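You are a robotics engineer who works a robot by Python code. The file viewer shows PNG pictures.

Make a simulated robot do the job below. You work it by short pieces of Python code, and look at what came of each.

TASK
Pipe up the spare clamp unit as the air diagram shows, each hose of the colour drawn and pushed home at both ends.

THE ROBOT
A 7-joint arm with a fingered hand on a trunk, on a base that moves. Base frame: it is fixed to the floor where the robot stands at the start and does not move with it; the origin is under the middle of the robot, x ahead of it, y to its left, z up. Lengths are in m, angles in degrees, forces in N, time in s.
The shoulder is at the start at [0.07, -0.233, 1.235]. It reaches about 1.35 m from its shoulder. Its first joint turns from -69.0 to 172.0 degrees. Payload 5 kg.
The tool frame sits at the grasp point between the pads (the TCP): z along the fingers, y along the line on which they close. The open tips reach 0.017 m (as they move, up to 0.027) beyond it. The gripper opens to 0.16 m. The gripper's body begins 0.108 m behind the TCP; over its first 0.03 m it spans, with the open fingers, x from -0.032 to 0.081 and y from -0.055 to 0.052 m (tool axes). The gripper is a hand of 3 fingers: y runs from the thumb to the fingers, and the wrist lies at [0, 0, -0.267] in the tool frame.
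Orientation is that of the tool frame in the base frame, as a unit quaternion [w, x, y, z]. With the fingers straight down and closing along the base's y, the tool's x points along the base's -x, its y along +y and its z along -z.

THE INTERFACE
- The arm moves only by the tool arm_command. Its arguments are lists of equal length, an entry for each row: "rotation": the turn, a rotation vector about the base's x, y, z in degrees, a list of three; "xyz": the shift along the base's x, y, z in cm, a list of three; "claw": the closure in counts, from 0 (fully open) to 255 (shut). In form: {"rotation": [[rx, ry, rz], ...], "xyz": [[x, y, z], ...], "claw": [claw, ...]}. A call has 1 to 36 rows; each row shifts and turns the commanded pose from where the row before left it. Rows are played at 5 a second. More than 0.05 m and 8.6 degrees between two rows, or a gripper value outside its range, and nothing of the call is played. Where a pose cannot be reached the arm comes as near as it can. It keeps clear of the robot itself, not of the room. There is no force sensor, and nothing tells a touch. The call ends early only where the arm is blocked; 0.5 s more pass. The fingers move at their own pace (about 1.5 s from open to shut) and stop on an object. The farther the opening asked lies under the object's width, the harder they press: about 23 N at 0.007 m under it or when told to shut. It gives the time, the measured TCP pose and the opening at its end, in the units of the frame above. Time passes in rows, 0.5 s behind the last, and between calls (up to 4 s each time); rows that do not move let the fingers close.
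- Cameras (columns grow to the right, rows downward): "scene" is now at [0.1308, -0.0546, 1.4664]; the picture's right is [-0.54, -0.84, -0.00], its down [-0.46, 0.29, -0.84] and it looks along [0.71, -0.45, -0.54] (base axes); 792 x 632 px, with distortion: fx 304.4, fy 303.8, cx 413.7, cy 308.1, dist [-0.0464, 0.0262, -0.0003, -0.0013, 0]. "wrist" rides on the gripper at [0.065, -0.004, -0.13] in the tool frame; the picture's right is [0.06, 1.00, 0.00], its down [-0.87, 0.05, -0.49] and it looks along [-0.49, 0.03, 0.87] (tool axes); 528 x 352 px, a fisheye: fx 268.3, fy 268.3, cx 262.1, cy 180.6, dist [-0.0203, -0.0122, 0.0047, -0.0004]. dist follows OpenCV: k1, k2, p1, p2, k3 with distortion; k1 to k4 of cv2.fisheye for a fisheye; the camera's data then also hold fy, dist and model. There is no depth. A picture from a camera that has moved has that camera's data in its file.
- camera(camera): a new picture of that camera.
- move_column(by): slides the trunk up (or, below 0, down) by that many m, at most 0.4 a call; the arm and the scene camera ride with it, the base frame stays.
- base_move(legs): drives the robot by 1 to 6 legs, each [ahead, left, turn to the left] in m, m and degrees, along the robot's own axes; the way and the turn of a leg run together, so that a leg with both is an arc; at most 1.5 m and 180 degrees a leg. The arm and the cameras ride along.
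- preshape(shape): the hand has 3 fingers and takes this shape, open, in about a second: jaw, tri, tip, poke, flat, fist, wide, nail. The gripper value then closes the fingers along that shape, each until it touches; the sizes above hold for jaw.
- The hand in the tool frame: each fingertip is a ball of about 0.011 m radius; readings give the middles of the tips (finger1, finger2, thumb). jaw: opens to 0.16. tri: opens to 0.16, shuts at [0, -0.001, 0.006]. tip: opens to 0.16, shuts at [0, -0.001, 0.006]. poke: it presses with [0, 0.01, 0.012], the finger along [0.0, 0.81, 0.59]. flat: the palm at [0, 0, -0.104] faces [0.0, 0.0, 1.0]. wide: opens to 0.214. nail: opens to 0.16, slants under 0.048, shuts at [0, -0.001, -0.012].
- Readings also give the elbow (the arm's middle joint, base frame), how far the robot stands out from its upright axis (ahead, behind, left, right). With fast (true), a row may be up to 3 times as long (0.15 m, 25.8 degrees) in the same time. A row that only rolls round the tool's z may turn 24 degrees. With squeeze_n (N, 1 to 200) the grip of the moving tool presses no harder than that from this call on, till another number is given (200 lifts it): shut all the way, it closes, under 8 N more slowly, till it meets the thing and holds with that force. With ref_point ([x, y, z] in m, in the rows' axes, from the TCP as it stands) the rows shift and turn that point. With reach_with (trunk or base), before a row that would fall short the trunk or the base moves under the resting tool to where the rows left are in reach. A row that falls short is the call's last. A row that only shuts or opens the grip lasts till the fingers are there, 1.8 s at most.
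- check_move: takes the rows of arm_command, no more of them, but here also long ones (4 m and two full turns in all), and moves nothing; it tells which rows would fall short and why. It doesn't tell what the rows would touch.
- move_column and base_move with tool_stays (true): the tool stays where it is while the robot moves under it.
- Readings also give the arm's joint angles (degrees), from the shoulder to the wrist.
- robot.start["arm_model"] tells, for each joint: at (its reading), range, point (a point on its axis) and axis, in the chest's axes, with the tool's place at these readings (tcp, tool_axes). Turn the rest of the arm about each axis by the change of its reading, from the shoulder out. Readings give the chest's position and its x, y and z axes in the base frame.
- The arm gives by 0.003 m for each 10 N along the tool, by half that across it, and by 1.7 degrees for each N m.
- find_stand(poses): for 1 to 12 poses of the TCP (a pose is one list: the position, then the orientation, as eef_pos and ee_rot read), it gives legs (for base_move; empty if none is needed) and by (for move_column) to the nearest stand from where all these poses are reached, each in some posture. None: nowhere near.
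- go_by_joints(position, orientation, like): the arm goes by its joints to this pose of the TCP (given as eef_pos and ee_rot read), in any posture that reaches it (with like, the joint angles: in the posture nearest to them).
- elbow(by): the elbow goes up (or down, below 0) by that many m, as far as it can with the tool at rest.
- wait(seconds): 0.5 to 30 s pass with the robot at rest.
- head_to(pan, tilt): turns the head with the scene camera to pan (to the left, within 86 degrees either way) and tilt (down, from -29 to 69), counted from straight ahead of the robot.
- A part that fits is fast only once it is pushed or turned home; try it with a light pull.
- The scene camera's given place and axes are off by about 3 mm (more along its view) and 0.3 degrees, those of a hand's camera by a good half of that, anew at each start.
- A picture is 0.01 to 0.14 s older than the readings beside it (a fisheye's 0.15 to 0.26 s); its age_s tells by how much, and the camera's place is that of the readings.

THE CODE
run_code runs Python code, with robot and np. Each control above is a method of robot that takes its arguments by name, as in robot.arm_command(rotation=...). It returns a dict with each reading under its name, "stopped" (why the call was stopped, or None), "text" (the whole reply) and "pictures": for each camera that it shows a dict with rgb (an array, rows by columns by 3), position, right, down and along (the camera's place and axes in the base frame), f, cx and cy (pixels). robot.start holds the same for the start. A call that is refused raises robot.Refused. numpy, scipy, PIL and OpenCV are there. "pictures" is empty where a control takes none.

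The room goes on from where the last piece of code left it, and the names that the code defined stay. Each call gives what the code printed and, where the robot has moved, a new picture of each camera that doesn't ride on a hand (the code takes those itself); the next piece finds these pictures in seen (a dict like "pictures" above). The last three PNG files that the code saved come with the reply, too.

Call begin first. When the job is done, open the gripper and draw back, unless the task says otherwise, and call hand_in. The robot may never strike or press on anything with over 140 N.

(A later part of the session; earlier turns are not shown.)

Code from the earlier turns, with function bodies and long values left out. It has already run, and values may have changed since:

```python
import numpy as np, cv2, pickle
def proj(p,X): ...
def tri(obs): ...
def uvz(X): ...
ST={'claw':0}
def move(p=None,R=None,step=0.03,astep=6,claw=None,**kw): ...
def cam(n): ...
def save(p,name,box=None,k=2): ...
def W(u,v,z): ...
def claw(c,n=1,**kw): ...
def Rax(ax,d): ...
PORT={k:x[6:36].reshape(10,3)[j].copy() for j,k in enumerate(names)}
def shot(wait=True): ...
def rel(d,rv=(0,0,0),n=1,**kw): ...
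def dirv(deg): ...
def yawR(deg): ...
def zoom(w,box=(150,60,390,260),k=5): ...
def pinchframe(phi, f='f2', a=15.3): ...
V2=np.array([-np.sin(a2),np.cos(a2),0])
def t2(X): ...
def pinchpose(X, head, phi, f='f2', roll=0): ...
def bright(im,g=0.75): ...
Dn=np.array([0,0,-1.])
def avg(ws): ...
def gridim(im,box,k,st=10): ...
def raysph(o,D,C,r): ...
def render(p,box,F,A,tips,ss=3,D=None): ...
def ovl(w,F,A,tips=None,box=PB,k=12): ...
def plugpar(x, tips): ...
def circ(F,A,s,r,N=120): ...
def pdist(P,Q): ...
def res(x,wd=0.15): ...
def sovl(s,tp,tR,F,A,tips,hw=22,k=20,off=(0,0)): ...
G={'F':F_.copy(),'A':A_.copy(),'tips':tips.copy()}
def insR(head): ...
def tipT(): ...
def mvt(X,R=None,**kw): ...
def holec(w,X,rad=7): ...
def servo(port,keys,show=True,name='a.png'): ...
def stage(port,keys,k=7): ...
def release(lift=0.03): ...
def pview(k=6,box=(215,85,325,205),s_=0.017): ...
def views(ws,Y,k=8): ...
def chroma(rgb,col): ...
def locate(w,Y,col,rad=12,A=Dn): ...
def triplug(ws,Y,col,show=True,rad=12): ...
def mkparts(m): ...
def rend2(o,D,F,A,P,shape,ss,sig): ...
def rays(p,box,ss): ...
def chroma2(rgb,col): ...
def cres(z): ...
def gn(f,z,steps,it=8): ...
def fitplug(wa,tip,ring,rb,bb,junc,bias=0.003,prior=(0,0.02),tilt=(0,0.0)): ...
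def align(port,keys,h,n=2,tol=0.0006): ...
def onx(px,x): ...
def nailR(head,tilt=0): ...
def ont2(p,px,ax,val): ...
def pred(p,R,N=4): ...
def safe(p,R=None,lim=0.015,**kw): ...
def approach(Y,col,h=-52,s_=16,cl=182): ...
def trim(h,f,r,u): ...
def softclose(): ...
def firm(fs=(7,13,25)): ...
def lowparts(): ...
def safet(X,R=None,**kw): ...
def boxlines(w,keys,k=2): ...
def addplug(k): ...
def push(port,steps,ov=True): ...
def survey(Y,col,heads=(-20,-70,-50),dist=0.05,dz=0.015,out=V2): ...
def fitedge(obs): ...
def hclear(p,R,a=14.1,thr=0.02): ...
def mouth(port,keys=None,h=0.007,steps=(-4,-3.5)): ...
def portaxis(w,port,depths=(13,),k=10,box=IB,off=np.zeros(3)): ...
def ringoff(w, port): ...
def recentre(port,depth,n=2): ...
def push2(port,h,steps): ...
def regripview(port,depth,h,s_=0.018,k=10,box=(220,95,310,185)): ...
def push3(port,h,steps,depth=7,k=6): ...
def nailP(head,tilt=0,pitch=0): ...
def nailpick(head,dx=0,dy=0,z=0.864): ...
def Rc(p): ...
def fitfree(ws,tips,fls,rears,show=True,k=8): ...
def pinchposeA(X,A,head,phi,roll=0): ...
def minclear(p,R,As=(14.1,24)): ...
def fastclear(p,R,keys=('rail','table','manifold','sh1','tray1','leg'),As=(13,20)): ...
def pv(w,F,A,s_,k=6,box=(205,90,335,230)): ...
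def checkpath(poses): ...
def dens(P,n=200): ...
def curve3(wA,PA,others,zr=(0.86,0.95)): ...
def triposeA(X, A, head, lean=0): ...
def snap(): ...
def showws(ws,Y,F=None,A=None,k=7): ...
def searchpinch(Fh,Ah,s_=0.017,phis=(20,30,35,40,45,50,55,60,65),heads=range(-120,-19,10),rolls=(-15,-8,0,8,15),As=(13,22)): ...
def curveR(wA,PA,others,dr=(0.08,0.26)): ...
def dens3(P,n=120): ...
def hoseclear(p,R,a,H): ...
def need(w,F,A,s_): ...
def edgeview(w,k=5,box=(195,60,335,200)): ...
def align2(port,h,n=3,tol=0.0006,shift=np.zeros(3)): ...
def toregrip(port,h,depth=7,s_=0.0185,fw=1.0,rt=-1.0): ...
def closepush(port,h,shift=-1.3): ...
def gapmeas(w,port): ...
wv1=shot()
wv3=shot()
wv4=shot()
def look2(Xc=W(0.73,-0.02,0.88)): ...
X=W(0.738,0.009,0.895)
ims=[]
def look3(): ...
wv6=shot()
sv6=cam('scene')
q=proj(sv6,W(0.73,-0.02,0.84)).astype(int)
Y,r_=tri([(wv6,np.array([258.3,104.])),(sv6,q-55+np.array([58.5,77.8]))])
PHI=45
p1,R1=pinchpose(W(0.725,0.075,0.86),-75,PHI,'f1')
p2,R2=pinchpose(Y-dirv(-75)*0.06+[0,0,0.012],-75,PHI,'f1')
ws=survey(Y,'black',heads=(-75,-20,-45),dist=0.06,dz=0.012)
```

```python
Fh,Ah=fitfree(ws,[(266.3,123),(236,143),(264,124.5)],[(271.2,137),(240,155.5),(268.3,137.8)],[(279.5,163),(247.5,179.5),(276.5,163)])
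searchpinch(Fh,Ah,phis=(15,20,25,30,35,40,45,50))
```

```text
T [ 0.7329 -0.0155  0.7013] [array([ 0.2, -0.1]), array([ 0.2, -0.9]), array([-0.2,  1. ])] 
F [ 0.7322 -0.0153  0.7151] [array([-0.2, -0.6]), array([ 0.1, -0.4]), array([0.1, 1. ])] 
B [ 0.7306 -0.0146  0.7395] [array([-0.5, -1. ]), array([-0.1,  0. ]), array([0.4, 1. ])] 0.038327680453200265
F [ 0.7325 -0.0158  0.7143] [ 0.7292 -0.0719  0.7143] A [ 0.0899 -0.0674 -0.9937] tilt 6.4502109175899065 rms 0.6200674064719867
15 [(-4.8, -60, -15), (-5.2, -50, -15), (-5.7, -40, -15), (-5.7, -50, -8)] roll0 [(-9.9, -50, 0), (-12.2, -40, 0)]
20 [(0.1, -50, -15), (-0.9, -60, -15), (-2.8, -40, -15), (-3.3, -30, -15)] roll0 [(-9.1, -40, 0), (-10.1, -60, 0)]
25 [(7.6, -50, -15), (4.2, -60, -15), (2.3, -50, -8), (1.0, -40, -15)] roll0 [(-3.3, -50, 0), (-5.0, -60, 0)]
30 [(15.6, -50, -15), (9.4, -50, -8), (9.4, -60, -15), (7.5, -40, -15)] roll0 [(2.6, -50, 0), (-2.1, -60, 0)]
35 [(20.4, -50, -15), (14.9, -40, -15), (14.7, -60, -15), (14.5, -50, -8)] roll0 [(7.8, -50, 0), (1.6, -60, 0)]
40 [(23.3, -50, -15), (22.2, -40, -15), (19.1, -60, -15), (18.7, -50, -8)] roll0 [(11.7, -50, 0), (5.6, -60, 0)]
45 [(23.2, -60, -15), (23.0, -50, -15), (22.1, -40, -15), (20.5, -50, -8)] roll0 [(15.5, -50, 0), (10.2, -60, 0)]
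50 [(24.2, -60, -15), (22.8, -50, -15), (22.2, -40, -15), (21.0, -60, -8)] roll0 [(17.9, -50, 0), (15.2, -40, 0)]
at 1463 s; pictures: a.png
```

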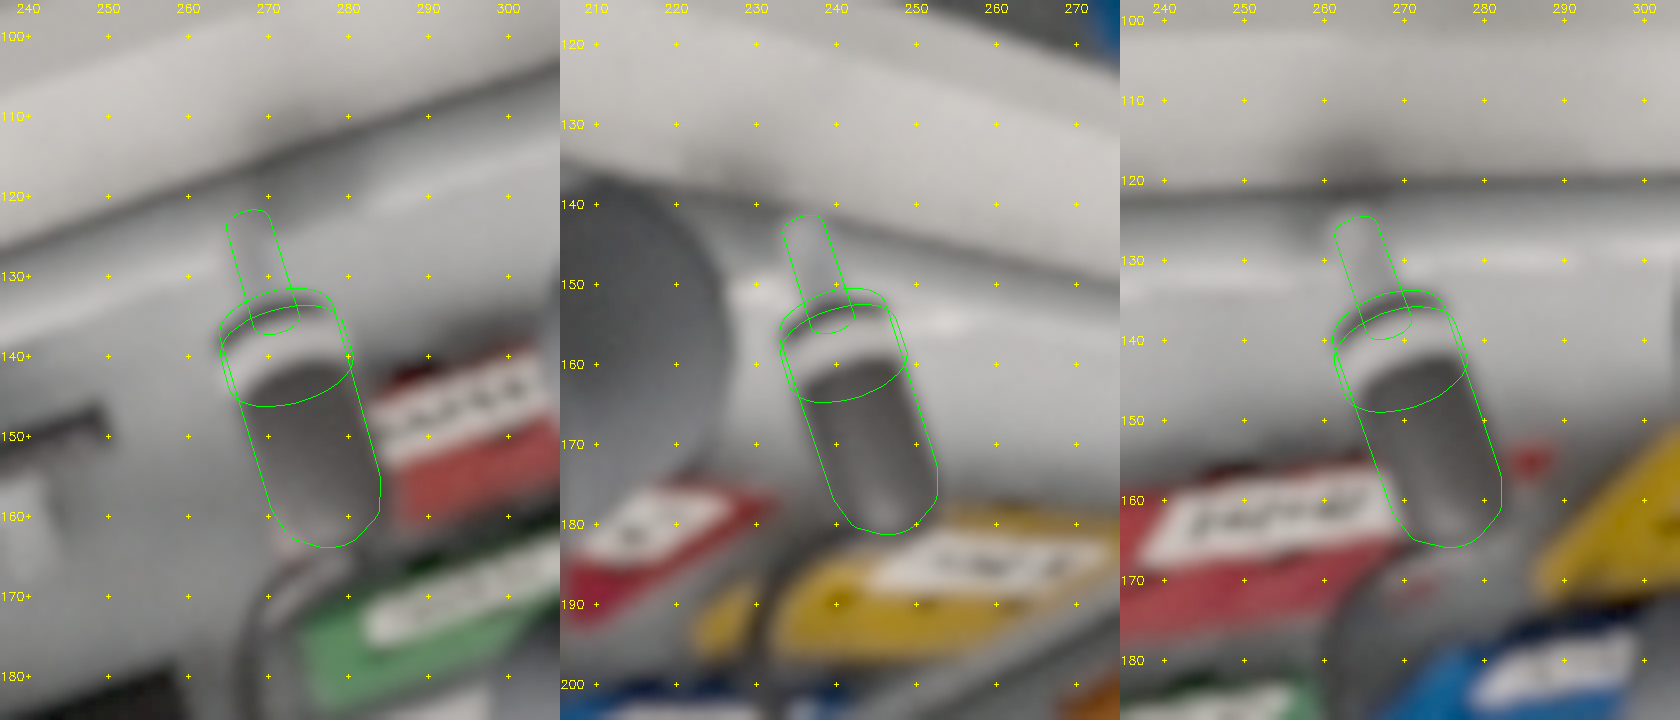

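```python
Q1=[(279,164),(272,169),(268,176),(267.7,184),(270,192),(276,203),(284,214),(292,225)]
Q2=[(246,180),(238,183),(232,189),(230,197),(232,205),(238,216),(248,229),(261,243)]
Q3=[(276,164),(268,168),(262,175),(261.5,184),(265,194),(272,206),(281,217),(292,228)]
Hh=curveR(ws[0],Q1,[(ws[1],Q2),(ws[2],Q3)],dr=(0.12,0.26))
Hh=dens3(np.vstack([Hh,W(0.722,0.002,0.83),W(0.725,0.002,0.862)]))
Fh=Fh-Ah*0.0006
for phi,head,roll in [(30,-50,-8),(32,-50,-8),(35,-50,-8),(35,-50,0),(30,-50,-15),(30,-55,-10)]:
    p_,R_=pinchposeA(Fh-Ah*0.0175,Ah,head,phi,roll)
    print(phi,head,roll,[hoseclear(p_,R_,a,Hh) for a in (14,22,32)],minclear(p_,R_,(14,22,32)))
```

```text
(279, 164) [ 0.7318 -0.0261  0.737 ] 0.9
(272, 169) [ 0.7242 -0.022   0.7408] 0.5
(268, 176) [ 0.7193 -0.0244  0.7447] 0.3
(267.7, 184) [ 0.717  -0.026   0.7508] 1.2
(270, 192) [ 0.7166 -0.0264  0.7578] 1.7
(276, 203) [ 0.7181 -0.0247  0.7685] 1.3
(284, 214) [ 0.721  -0.0219  0.7796] 0.8
(292, 225) [ 0.7235 -0.0176  0.7905] 1.0
30 -50 -8 [(np.float64(-1.7), 'ttip'), (np.float64(2.5), 'ttip'), (np.float64(10.8), 'ttip')] (9.3, 'rail', 'f2prox', 14)
32 -50 -8 [(np.float64(-1.9), 'ttip'), (np.float64(2.6), 'ttip'), (np.float64(10.9), 'ttip')] (11.2, 'rail', 'f2mj', 14)
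35 -50 -8 [(np.float64(-1.7), 'ttip'), (np.float64(2.7), 'ttip'), (np.float64(11.0), 'ttip')] (13.8, 'rail', 'f2mj', 14)
35 -50 0 [(np.float64(-1.5), 'ttip'), (np.float64(5.0), 'ttip'), (np.float64(8.0), 'f2prox')] (7.2, 'rail', 'f2mj', 22)
30 -50 -15 [(np.float64(-1.2), 'ttip'), (np.float64(0.4), 'ttip'), (np.float64(8.6), 'ttip')] (15.3, 'table', 'palm', 14)
30 -55 -10 [(np.float64(-1.4), 'ttip'), (np.float64(2.4), 'ttip'), (np.float64(10.8), 'ttip')] (8.0, 'rail', 'f2prox', 14)
at 1463 s; pictures: none, as the robot has not moved
```

```python
PHI=33; c,e,l,n=pinchframe(PHI,'f1'); hh=-48; s_=0.017
p_,R_=pinchposeA(Fh-Ah*s_,Ah,hh,PHI,-8); print(minclear(p_,R_,(14,22,32)))
claw(192,squeeze_n=4)
safe(p_-dirv(hh)*0.04+[0,0,-0.002],R_,step=0.015); w0=shot(); a=pv(w0,Fh,Ah,s_)
move(p_-dirv(hh)*0.012+[0,0,-0.002],R_,step=0.007); w1=shot(); b=pv(w1,Fh,Ah,s_)
save(np.hstack([a,b]),'a.png',k=1)
```

```text
(13.2, 'rail', 'f2mj', 14)
claw 192 w 0.0392 [[0.0152, 0.0297, 0.0055], [-0.0151, 0.0305, 0.0057], [0.0004, -0.0306, 0.0055]]
at [ 0.6584 -0.2461  0.7362] err mm [-1.2  0.5 -2.4] deg 0.3 w 0.0401 J [74.0, 64.0, -121.5, 125.0, -6.3, -34.7, 11.2]
need (tool x,y,z) [-28.9  16.5  22.1]
at [ 0.6709 -0.2743  0.7409] err mm [ 1.5 -1.5  2.3] deg 0.3 w 0.0401 J [74.4, 61.1, -120.5, 123.7, -7.5, -35.8, 13.9]
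need (tool x,y,z) [-6.9  2.6  6.5]
at 1468 s; pictures: scene, a.png
```

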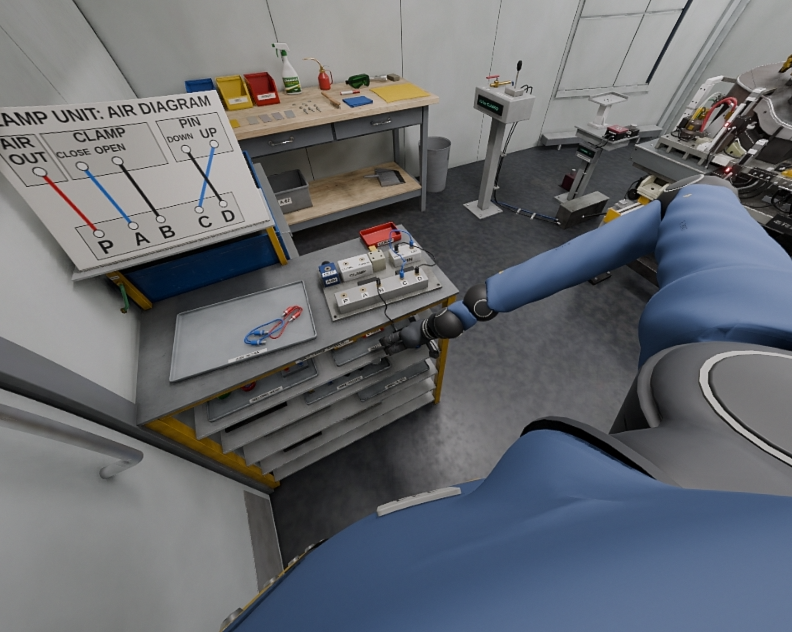

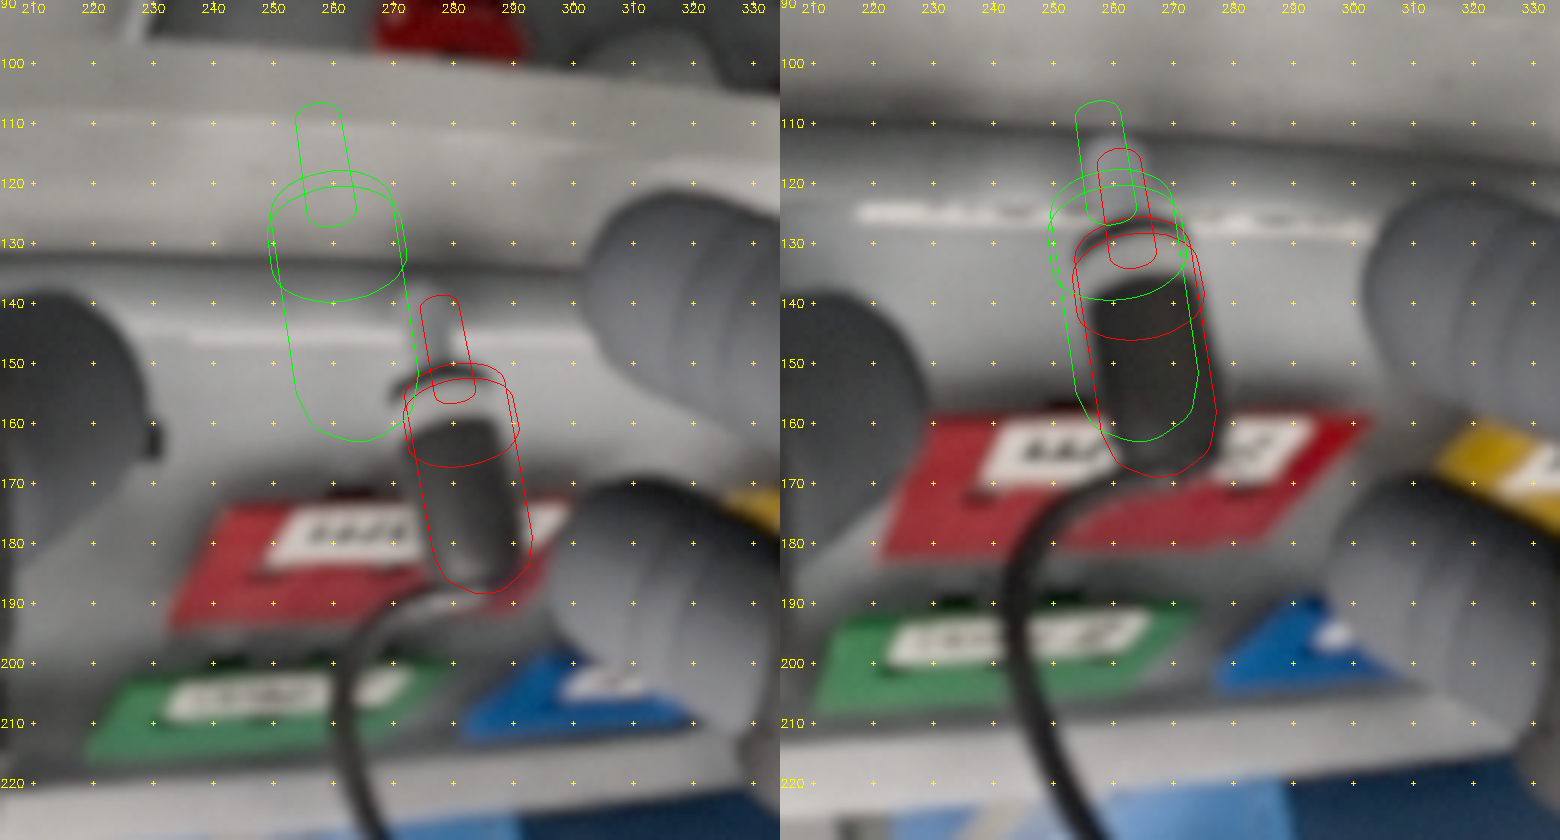

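```python
d=need(w1,Fh,Ah,s_); rel(d,n=2); w2=shot(); a=pv(w2,Fh,Ah,s_)
d=need(w2,Fh,Ah,s_)
if np.linalg.norm(d)>0.0008: rel(d,n=1)
claw(218); w3=shot(); b=pv(w3,Fh,Ah,s_)
save(np.hstack([a,b]),'a.png',k=1)
```

```text
need (tool x,y,z) [0.4 2.  0.4]
claw 218 w 0.0229 [[0.0151, 0.0224, 0.0053], [-0.0144, 0.0224, 0.0055], [0.0, -0.0228, 0.0051]]
need (tool x,y,z) [-0.1 -0.  -1.1]
at 1471 s; pictures: scene, a.png
```

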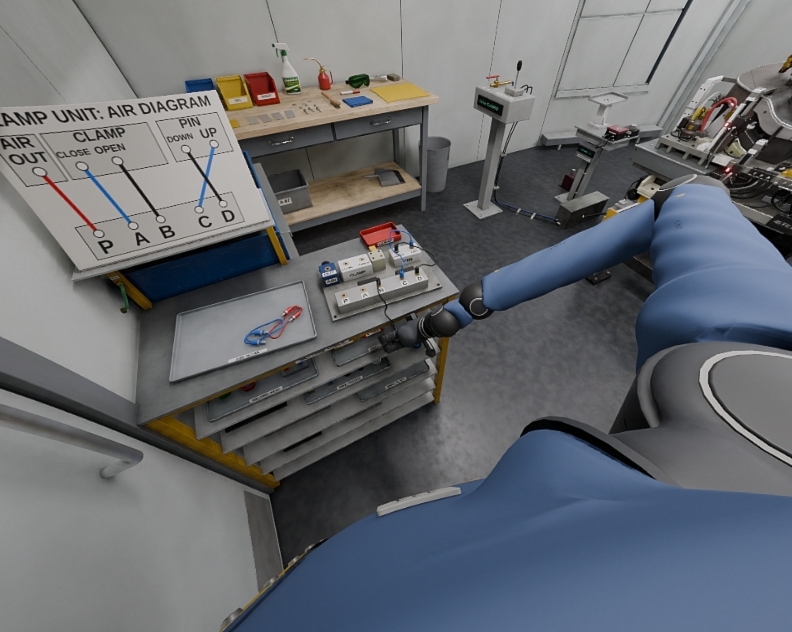

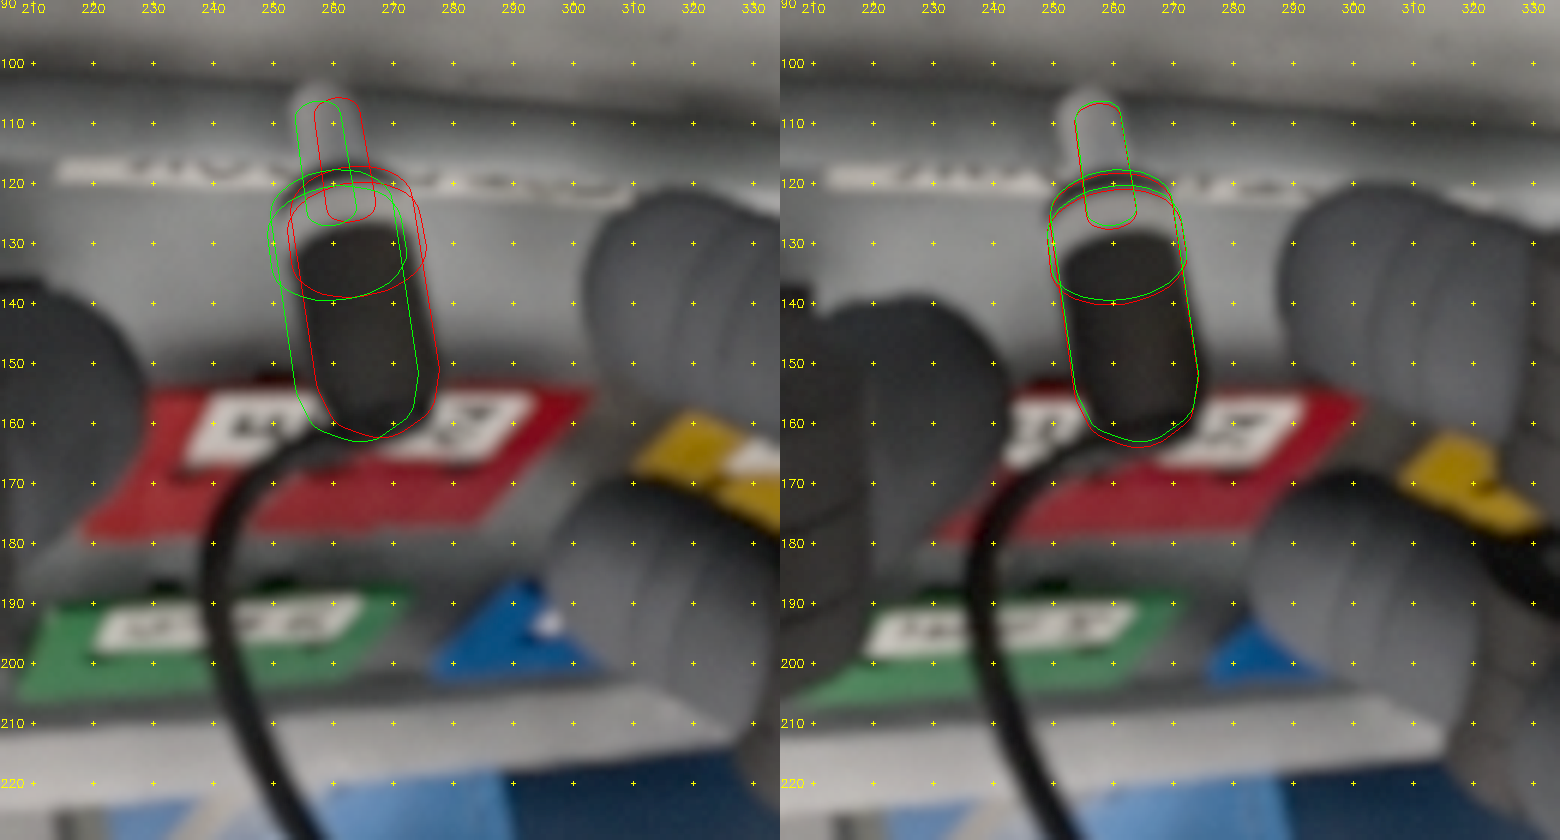

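```python
ims=[]
claw(228)
for f_ in (4,7,10):
    claw(255,n=2,squeeze_n=f_); w=shot(); ims.append(pv(w,Fh,Ah,s_,k=5,box=(205,90,320,220))); t=w['tips']; print('gap',np.linalg.norm(t[0]-t[2]))
save(np.hstack(ims),'a.png',k=1)
```

```text
claw 228 w 0.0162 [[0.0156, 0.0195, 0.0067], [-0.0149, 0.02, 0.0073], [-0.0004, -0.0198, 0.0056]]
claw 255 w 0.0013 [[0.0151, 0.0127, 0.0073], [-0.016, 0.0053, 0.0064], [0.0002, -0.0145, 0.005]]
need (tool x,y,z) [-0.1 -0.  -1.1]
gap 0.031098874577707793
claw 255 w 0.0009 [[0.0151, 0.0127, 0.0073], [-0.0149, 0.003, 0.0049], [0.0004, -0.0142, 0.0051]]
need (tool x,y,z) [-0.1 -0.  -1.1]
gap 0.03073336948660202
claw 255 w 0.0009 [[0.0151, 0.0127, 0.0073], [-0.0152, 0.0006, 0.0041], [-0.0001, -0.0123, 0.0041]]
need (tool x,y,z) [-0.1 -0.  -1.1]
gap 0.02943263494830186
at 1477 s; pictures: scene, a.png
```

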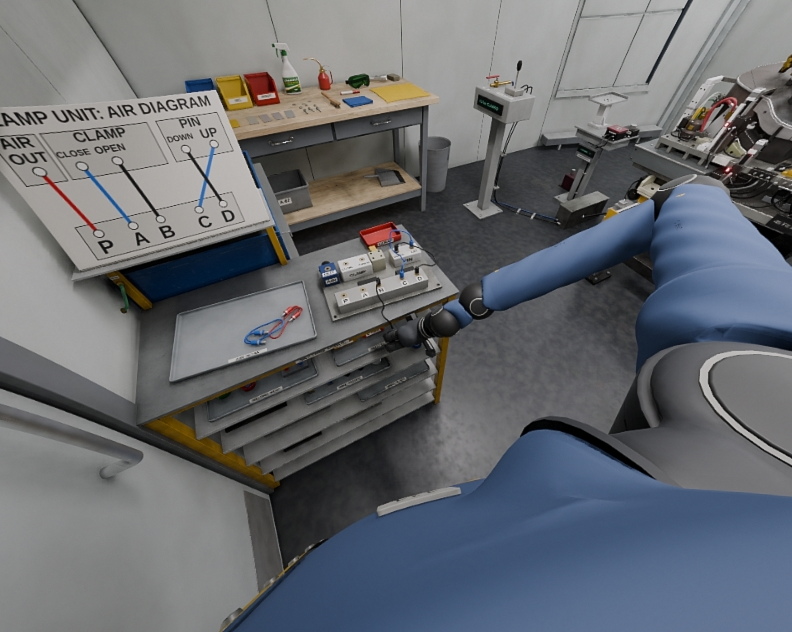

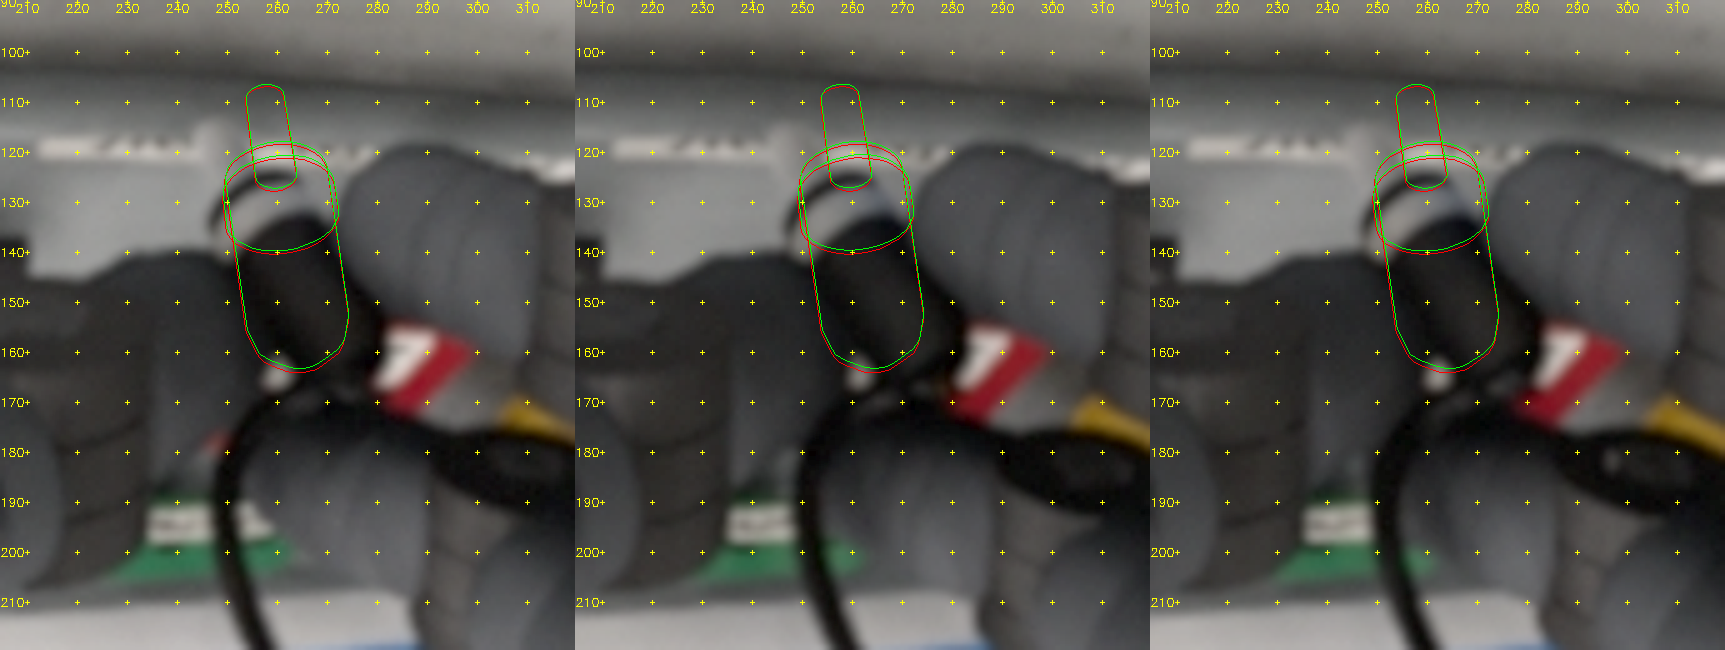

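```python
rel(V2*0.03+[0,0,0.006],n=4)
ims=[]
for f_ in (14,19,24):
    claw(255,n=2,squeeze_n=f_); w=shot(); ims.append(gridim(bright(zoom(w,(225,95,300,190),8),0.6),(225,95,300,190),8)); t=w['tips']; print('gap',np.linalg.norm(t[0]-t[2]))
save(np.hstack(ims),'a.png',k=1)
```

```text
claw 255 w 0.0005 [[0.0151, 0.0127, 0.0073], [-0.015, 0.0004, 0.0034], [-0.0001, -0.0123, 0.0041]]
gap 0.02943263494830186
claw 255 w 0.0001 [[0.0153, 0.0142, 0.0077], [-0.0159, -0.0029, 0.0028], [-0.0001, -0.0116, 0.004]]
gap 0.03027358584641073
claw 255 w 0.0001 [[0.0153, 0.0142, 0.0077], [-0.0157, -0.0028, 0.0017], [0.0, -0.0108, 0.0044]]
gap 0.029495423373804962
at 1482 s; pictures: scene, a.png
```

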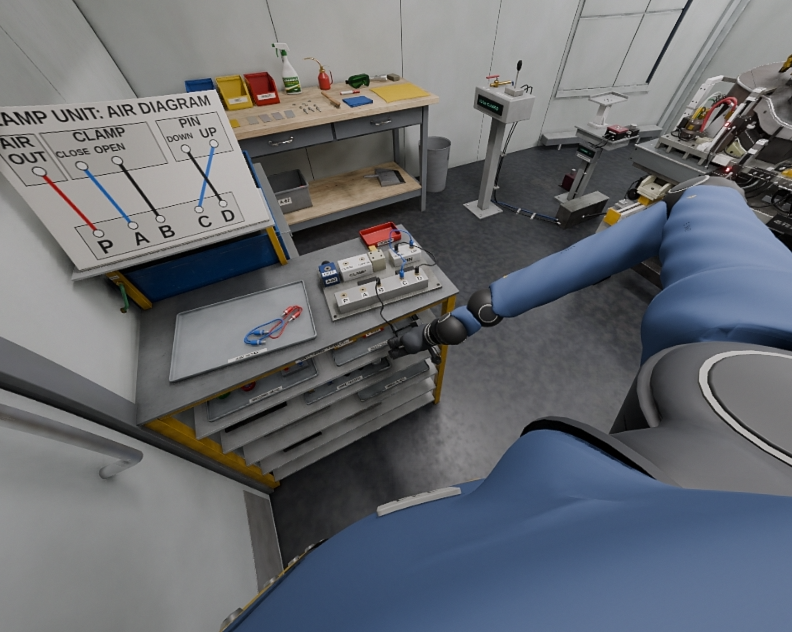

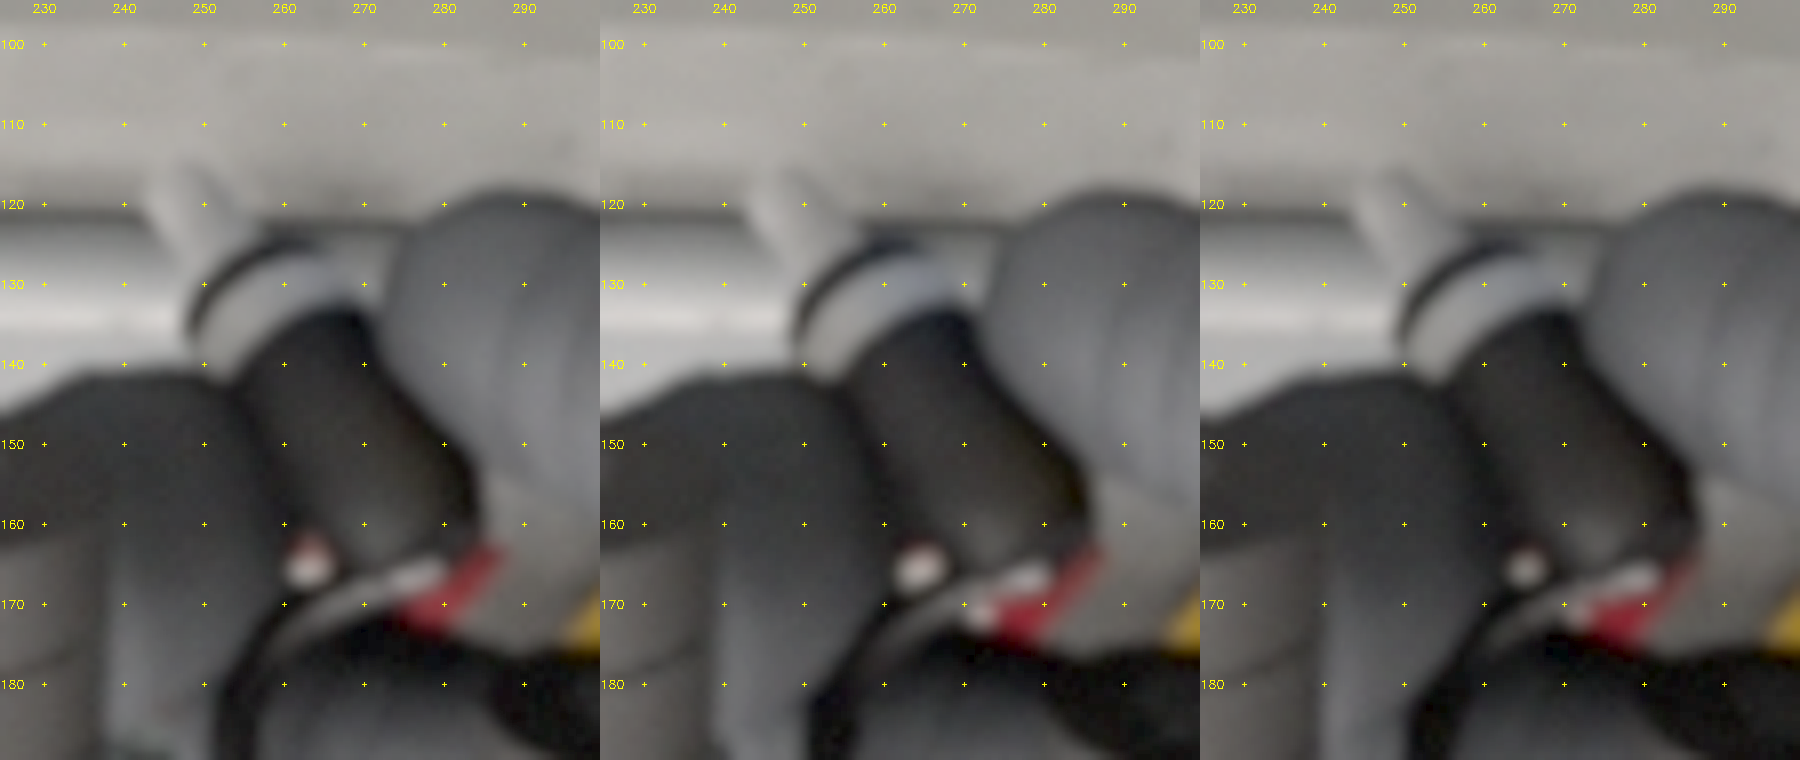

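```python
wa=avg([shot(),shot(),shot()])
fitplug(wa,[(243.9,120.1),(246,117.3),(249.5,116.4),(252,118)],[(249.3,137.6),(250.1,132.6),(254.5,128),(260.8,124.9),(264.5,124.9)],[(251,137),(252.6,132.6),(257,129.3),(262,127),(265.1,127)],[(255.5,141.8),(259.5,137.3),(264.5,134.3),(269.5,133),(271.8,134.3)],(278.9,162.6),bias=0.0,prior=(0,0.2))
bx=(230,100,300,185)
save(np.hstack([gridim(bright(zoom(wa,bx,11),0.6),bx,11),ovl(wa,G['F'],G['A'],G['tips'],box=bx,k=11)]),'a.png',k=1)
print('lean',np.degrees(np.arccos(G['A'][2])), 'pre-pinch A in tool',Ah@R_)
```

```text
de,dl,s,tilt_l,tilt_e [  4.42   0.57  15.61   6.23 -13.72] rms 0.59 F [ 0.0112 -0.0041  0.0201] A [ 0.4223 -0.5145  0.7463]
lean 41.72502086842096 pre-pinch A in tool [ 0.5317 -0.1488  0.8337]
at 1485 s; pictures: scene, a.png
```

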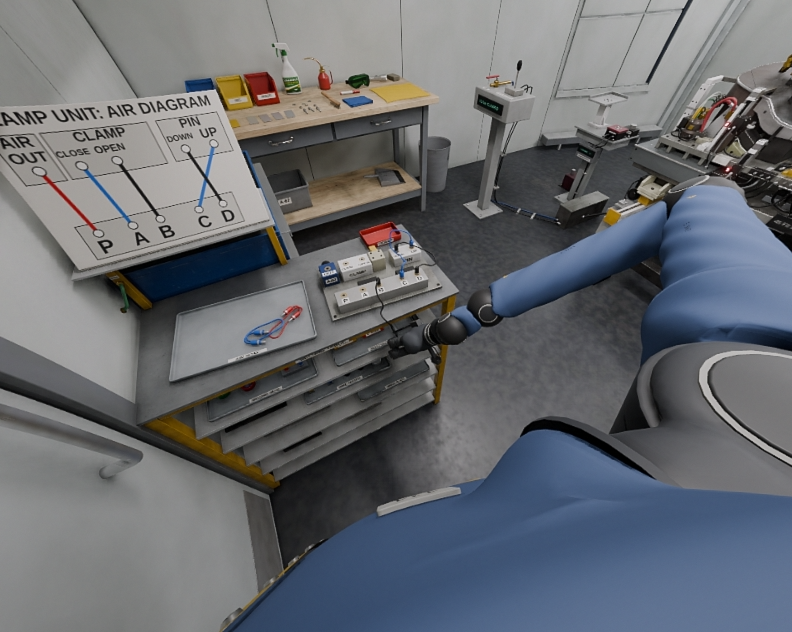

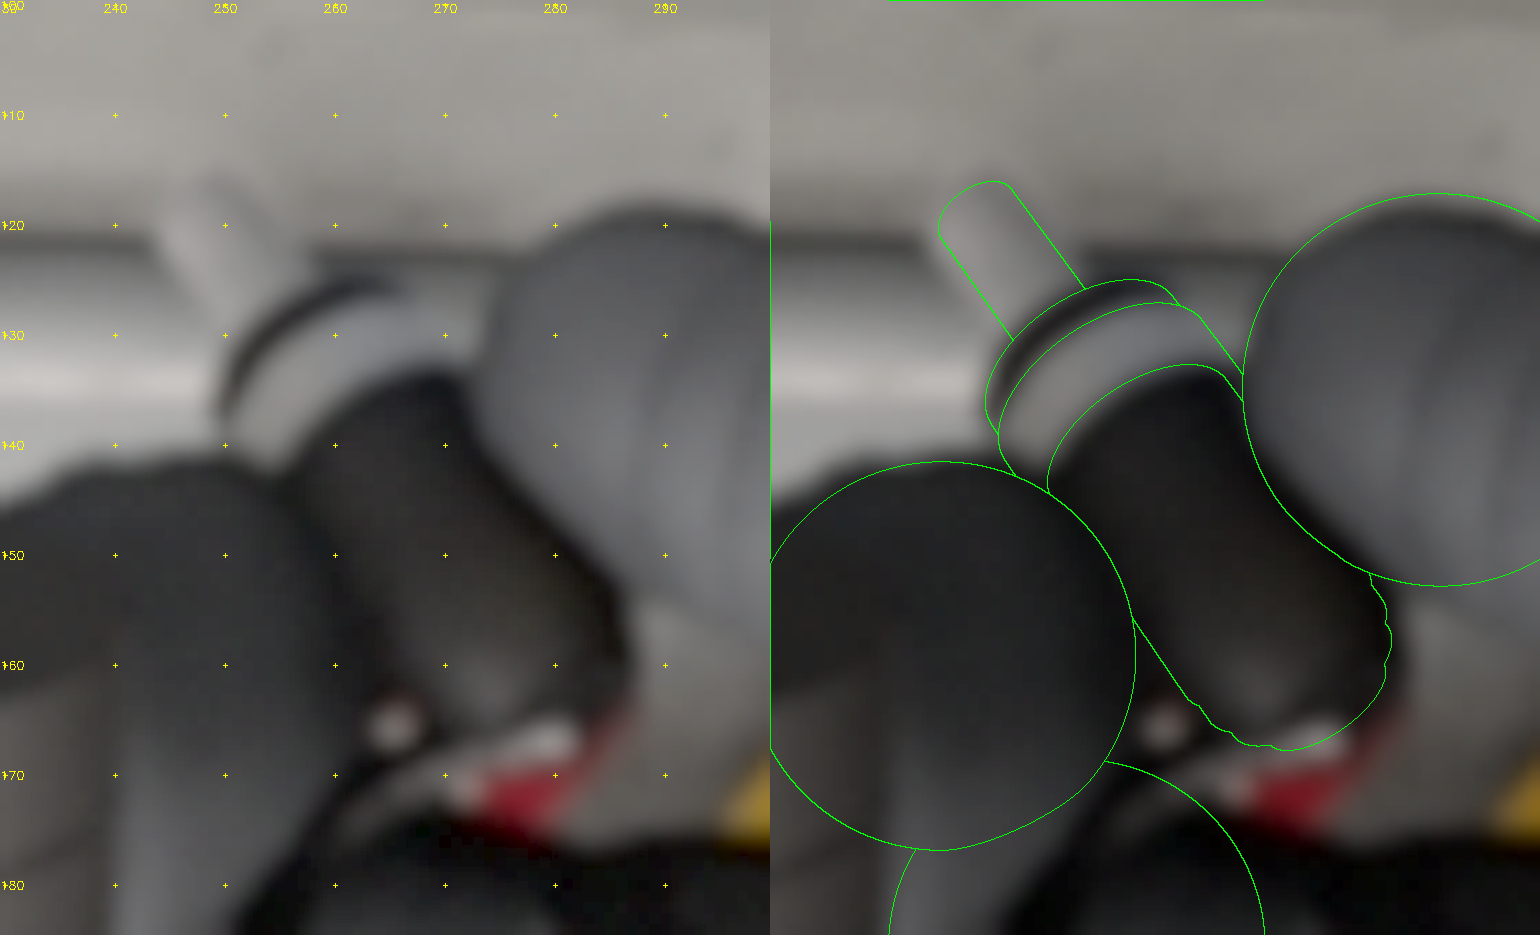

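```python
B4=[(208,197),(200,210),(190,221),(191,237),(198,252),(203,268),(202,285),(195,297),(180,300),(167,292)]
save(np.hstack([gridim(bright(zoom(wv4,(130,170,240,320),5)),(130,170,240,320),5),gridim(bright(zoom(wv3,(100,50,210,200),5)),(100,50,210,200),5),gridim(bright(zoom(wv1,(110,140,220,290),5)),(110,140,220,290),5)]),'a.png',k=1)
for h in (-60,-75,-90,-100,-110,-120,-130):
    RI=insR(h); p_=PORT['OPEN']+[0,0,-0.008]-RI@tipT()
    print(h,hclear(p_,RI,14,0.02),'open',minclear(p_,RI,(22,)),'wrist',uvz(p_+RI@[0,0,-0.267]).round(3))
```

```text
-60 {'clamp': (0.0, 'tnail')} open (0.0, 'clamp', 'ttip', 22) wrist [ 0.603 -0.101  1.142]
-75 {'clamp': (0.0, 'tnail')} open (0.0, 'clamp', 'ttip', 22) wrist [ 0.637 -0.068  1.142]
-90 {'clamp': (0.0, 'tnail')} open (0.0, 'clamp', 'ttip', 22) wrist [ 0.679 -0.045  1.142]
-100 {'clamp': (0.0, 'tnail')} open (0.0, 'clamp', 'ttip', 22) wrist [ 0.71  -0.036  1.142]
-110 {'clamp': (0.0, 'tnail')} open (0.0, 'clamp', 'ttip', 22) wrist [ 0.741 -0.032  1.142]
-120 {'clamp': (0.0, 'tnail')} open (0.0, 'clamp', 'ttip', 22) wrist [ 0.773 -0.034  1.142]
-130 {'clamp': (0.0, 'tnail')} open (0.0, 'clamp', 'ttip', 22) wrist [ 0.804 -0.041  1.142]
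at 1485 s; pictures: a.png
```

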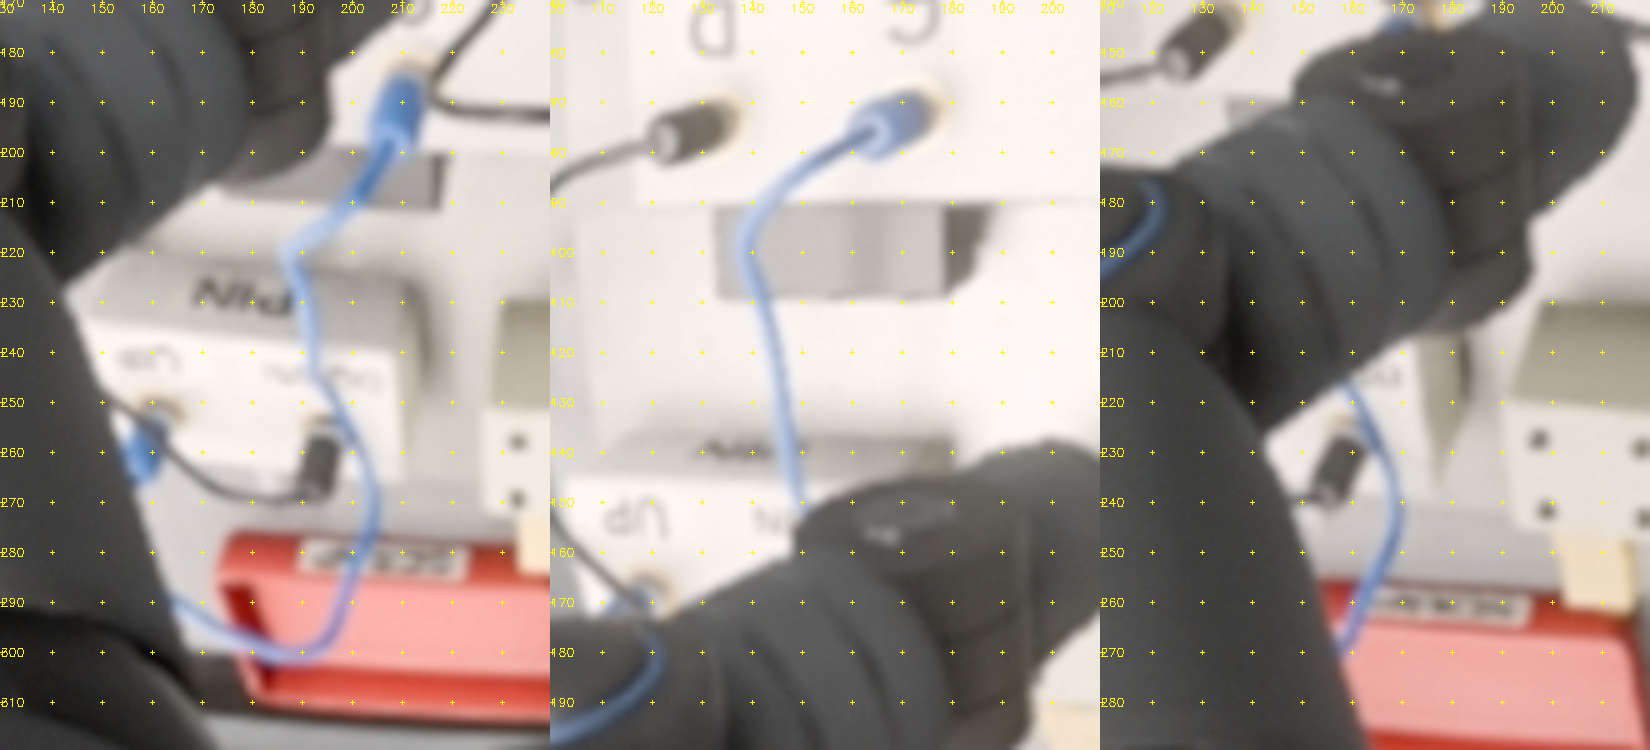

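```python
WP=[(W(0.745,0.045,0.745),-60),(W(0.77,0.058,0.85),-72),(W(0.79,0.035,0.96),-85),(W(0.80,-0.08,0.99),-100),(W(0.765,-0.19,0.975),-105),(PORT['OPEN']+[0,0,0.02],-105)]
ps=[(X-insR(h)@tipT(),insR(h)) for X,h in WP]
print(checkpath(ps))
def look4(Xc=None,box=(130,60,400,352)):
    w=shot(); s=cam('scene'); q=proj(s,ST['p'] if Xc is None else Xc).astype(int)
    return np.vstack([bright(zoom(w,box,2),0.7),zoom(s,(q[0]-45,q[1]-50,q[0]+45,q[1]+40),6)])
ims=[]
for X,h in WP[:3]:
    safet(X,insR(h),step=0.012); ims.append(look4())
save(np.hstack(ims),'a.png',k=1)
```

```text
would fall short: row 8, 9 (row 8: joint 4 at its end (1 is at the shoulder); short by 0.018 m and 2.0 degrees; another posture of the arm reaches the last pose; with reach_with the robot looks for a place from which the rows are in reach)
at [ 0.7021 -0.2292  0.7776] err mm [ 0.5 -0.2 -2.3] deg 0.3 w 0.0001 J [74.8, 66.8, -118.6, 128.6, -10.5, -26.3, 33.1]
at [ 0.7291 -0.2239  0.8856] err mm [-1.2  0.6  0.7] deg 0.5 w 0.0001 J [84.5, 66.5, -116.7, 141.0, -23.4, -41.0, 57.1]
at [ 0.735  -0.2365  0.9312] err mm [ -6.5  15.1 -63.7] deg 7.6 w 0.0001 J [101.7, 59.6, -127.4, 144.6, -29.9, -45.1, 77.6]
at 1493 s; pictures: scene, a.png
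```

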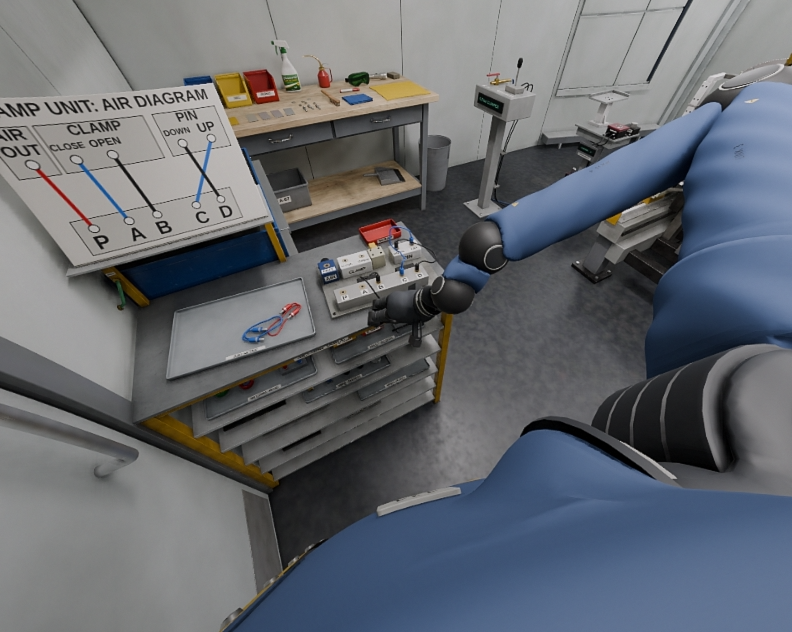

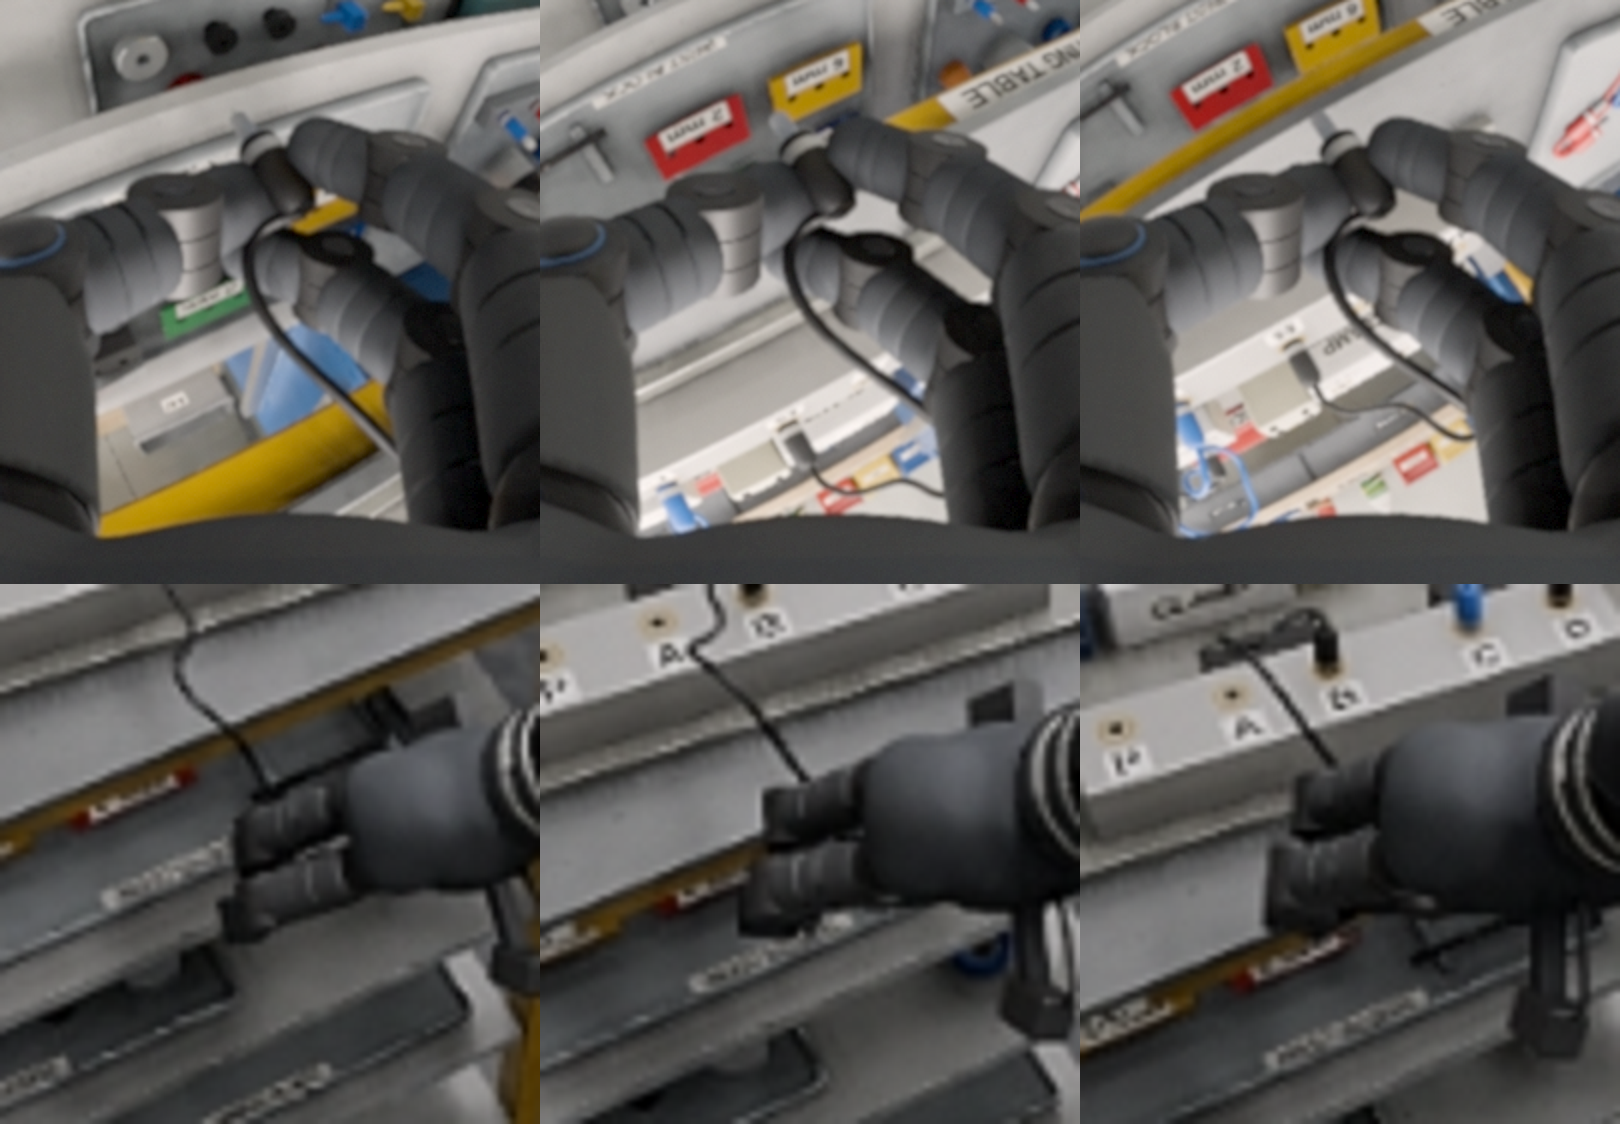

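```python
print(uvz(ST['p']+ST['R']@tipT()), ST['r'].get('chest'))
def upr(h,deg):
    R=insR(h); z=R[:,2]; ax=np.cross(z,Dn); ax/=np.linalg.norm(ax); return Rax(ax,deg)@R
WP=[(W(0.785,0.02,0.925),upr(-80,15)),(W(0.79,-0.03,0.965),upr(-85,15)),(W(0.79,-0.10,0.985),upr(-95,8)),(W(0.765,-0.19,0.975),insR(-105)),(PORT['OPEN']+[0,0,0.02],insR(-105))]
ps=[(X-R@tipT(),R) for X,R in WP]
print(checkpath(ps))
for p_,R_ in ps: print(hclear(p_,R_,14,0.03))
```

```text
[0.7788 0.0476 0.896 ] None
every row is in reach
{}
{}
{}
{}
{'clamp': (27.8, 'tnail')}
at 1495 s; pictures: scene
```

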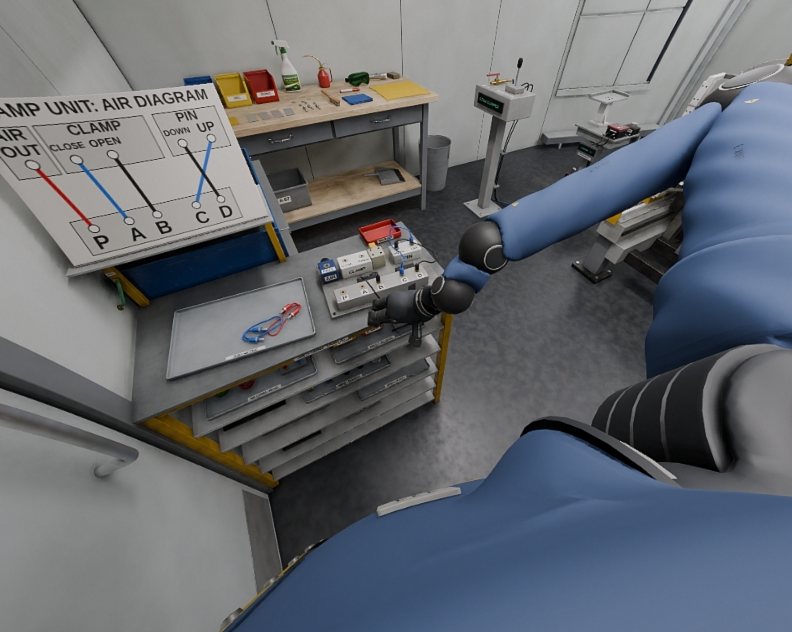

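```python
def look4(Xc=None,box=(130,60,400,352),k=5):
    w=shot(); s=cam('scene'); q=proj(s,ST['p'] if Xc is None else Xc).astype(int)
    return np.vstack([bright(zoom(w,box,2),0.7),bright(zoom(s,(q[0]-54,q[1]-60,q[0]+54,q[1]+45),5),0.7)])
ims=[]
for X,R in WP[:3]:
    safet(X,R,step=0.012,astep=4); ims.append(look4())
save(np.hstack(ims),'a.png',k=1)
```

```text
at [ 0.7331 -0.2746  0.9622] err mm [ 0.9 -1.2  2. ] deg 0.1 w 0.0001 J [110.2, 46.9, -122.6, 138.0, -52.9, -26.0, 104.5]
at [ 0.715  -0.3207  0.9978] err mm [-3.2  0.6 -2.4] deg 0.2 w 0.0001 J [114.1, 44.5, -120.6, 133.6, -56.2, -20.0, 110.4]
at [ 0.691  -0.3816  1.0197] err mm [-1.5 -0.5 -0.6] deg 0.3 w 0.0001 J [113.2, 42.5, -120.4, 129.5, -56.0, -27.7, 117.9]
at 1501 s; pictures: scene, a.png
```

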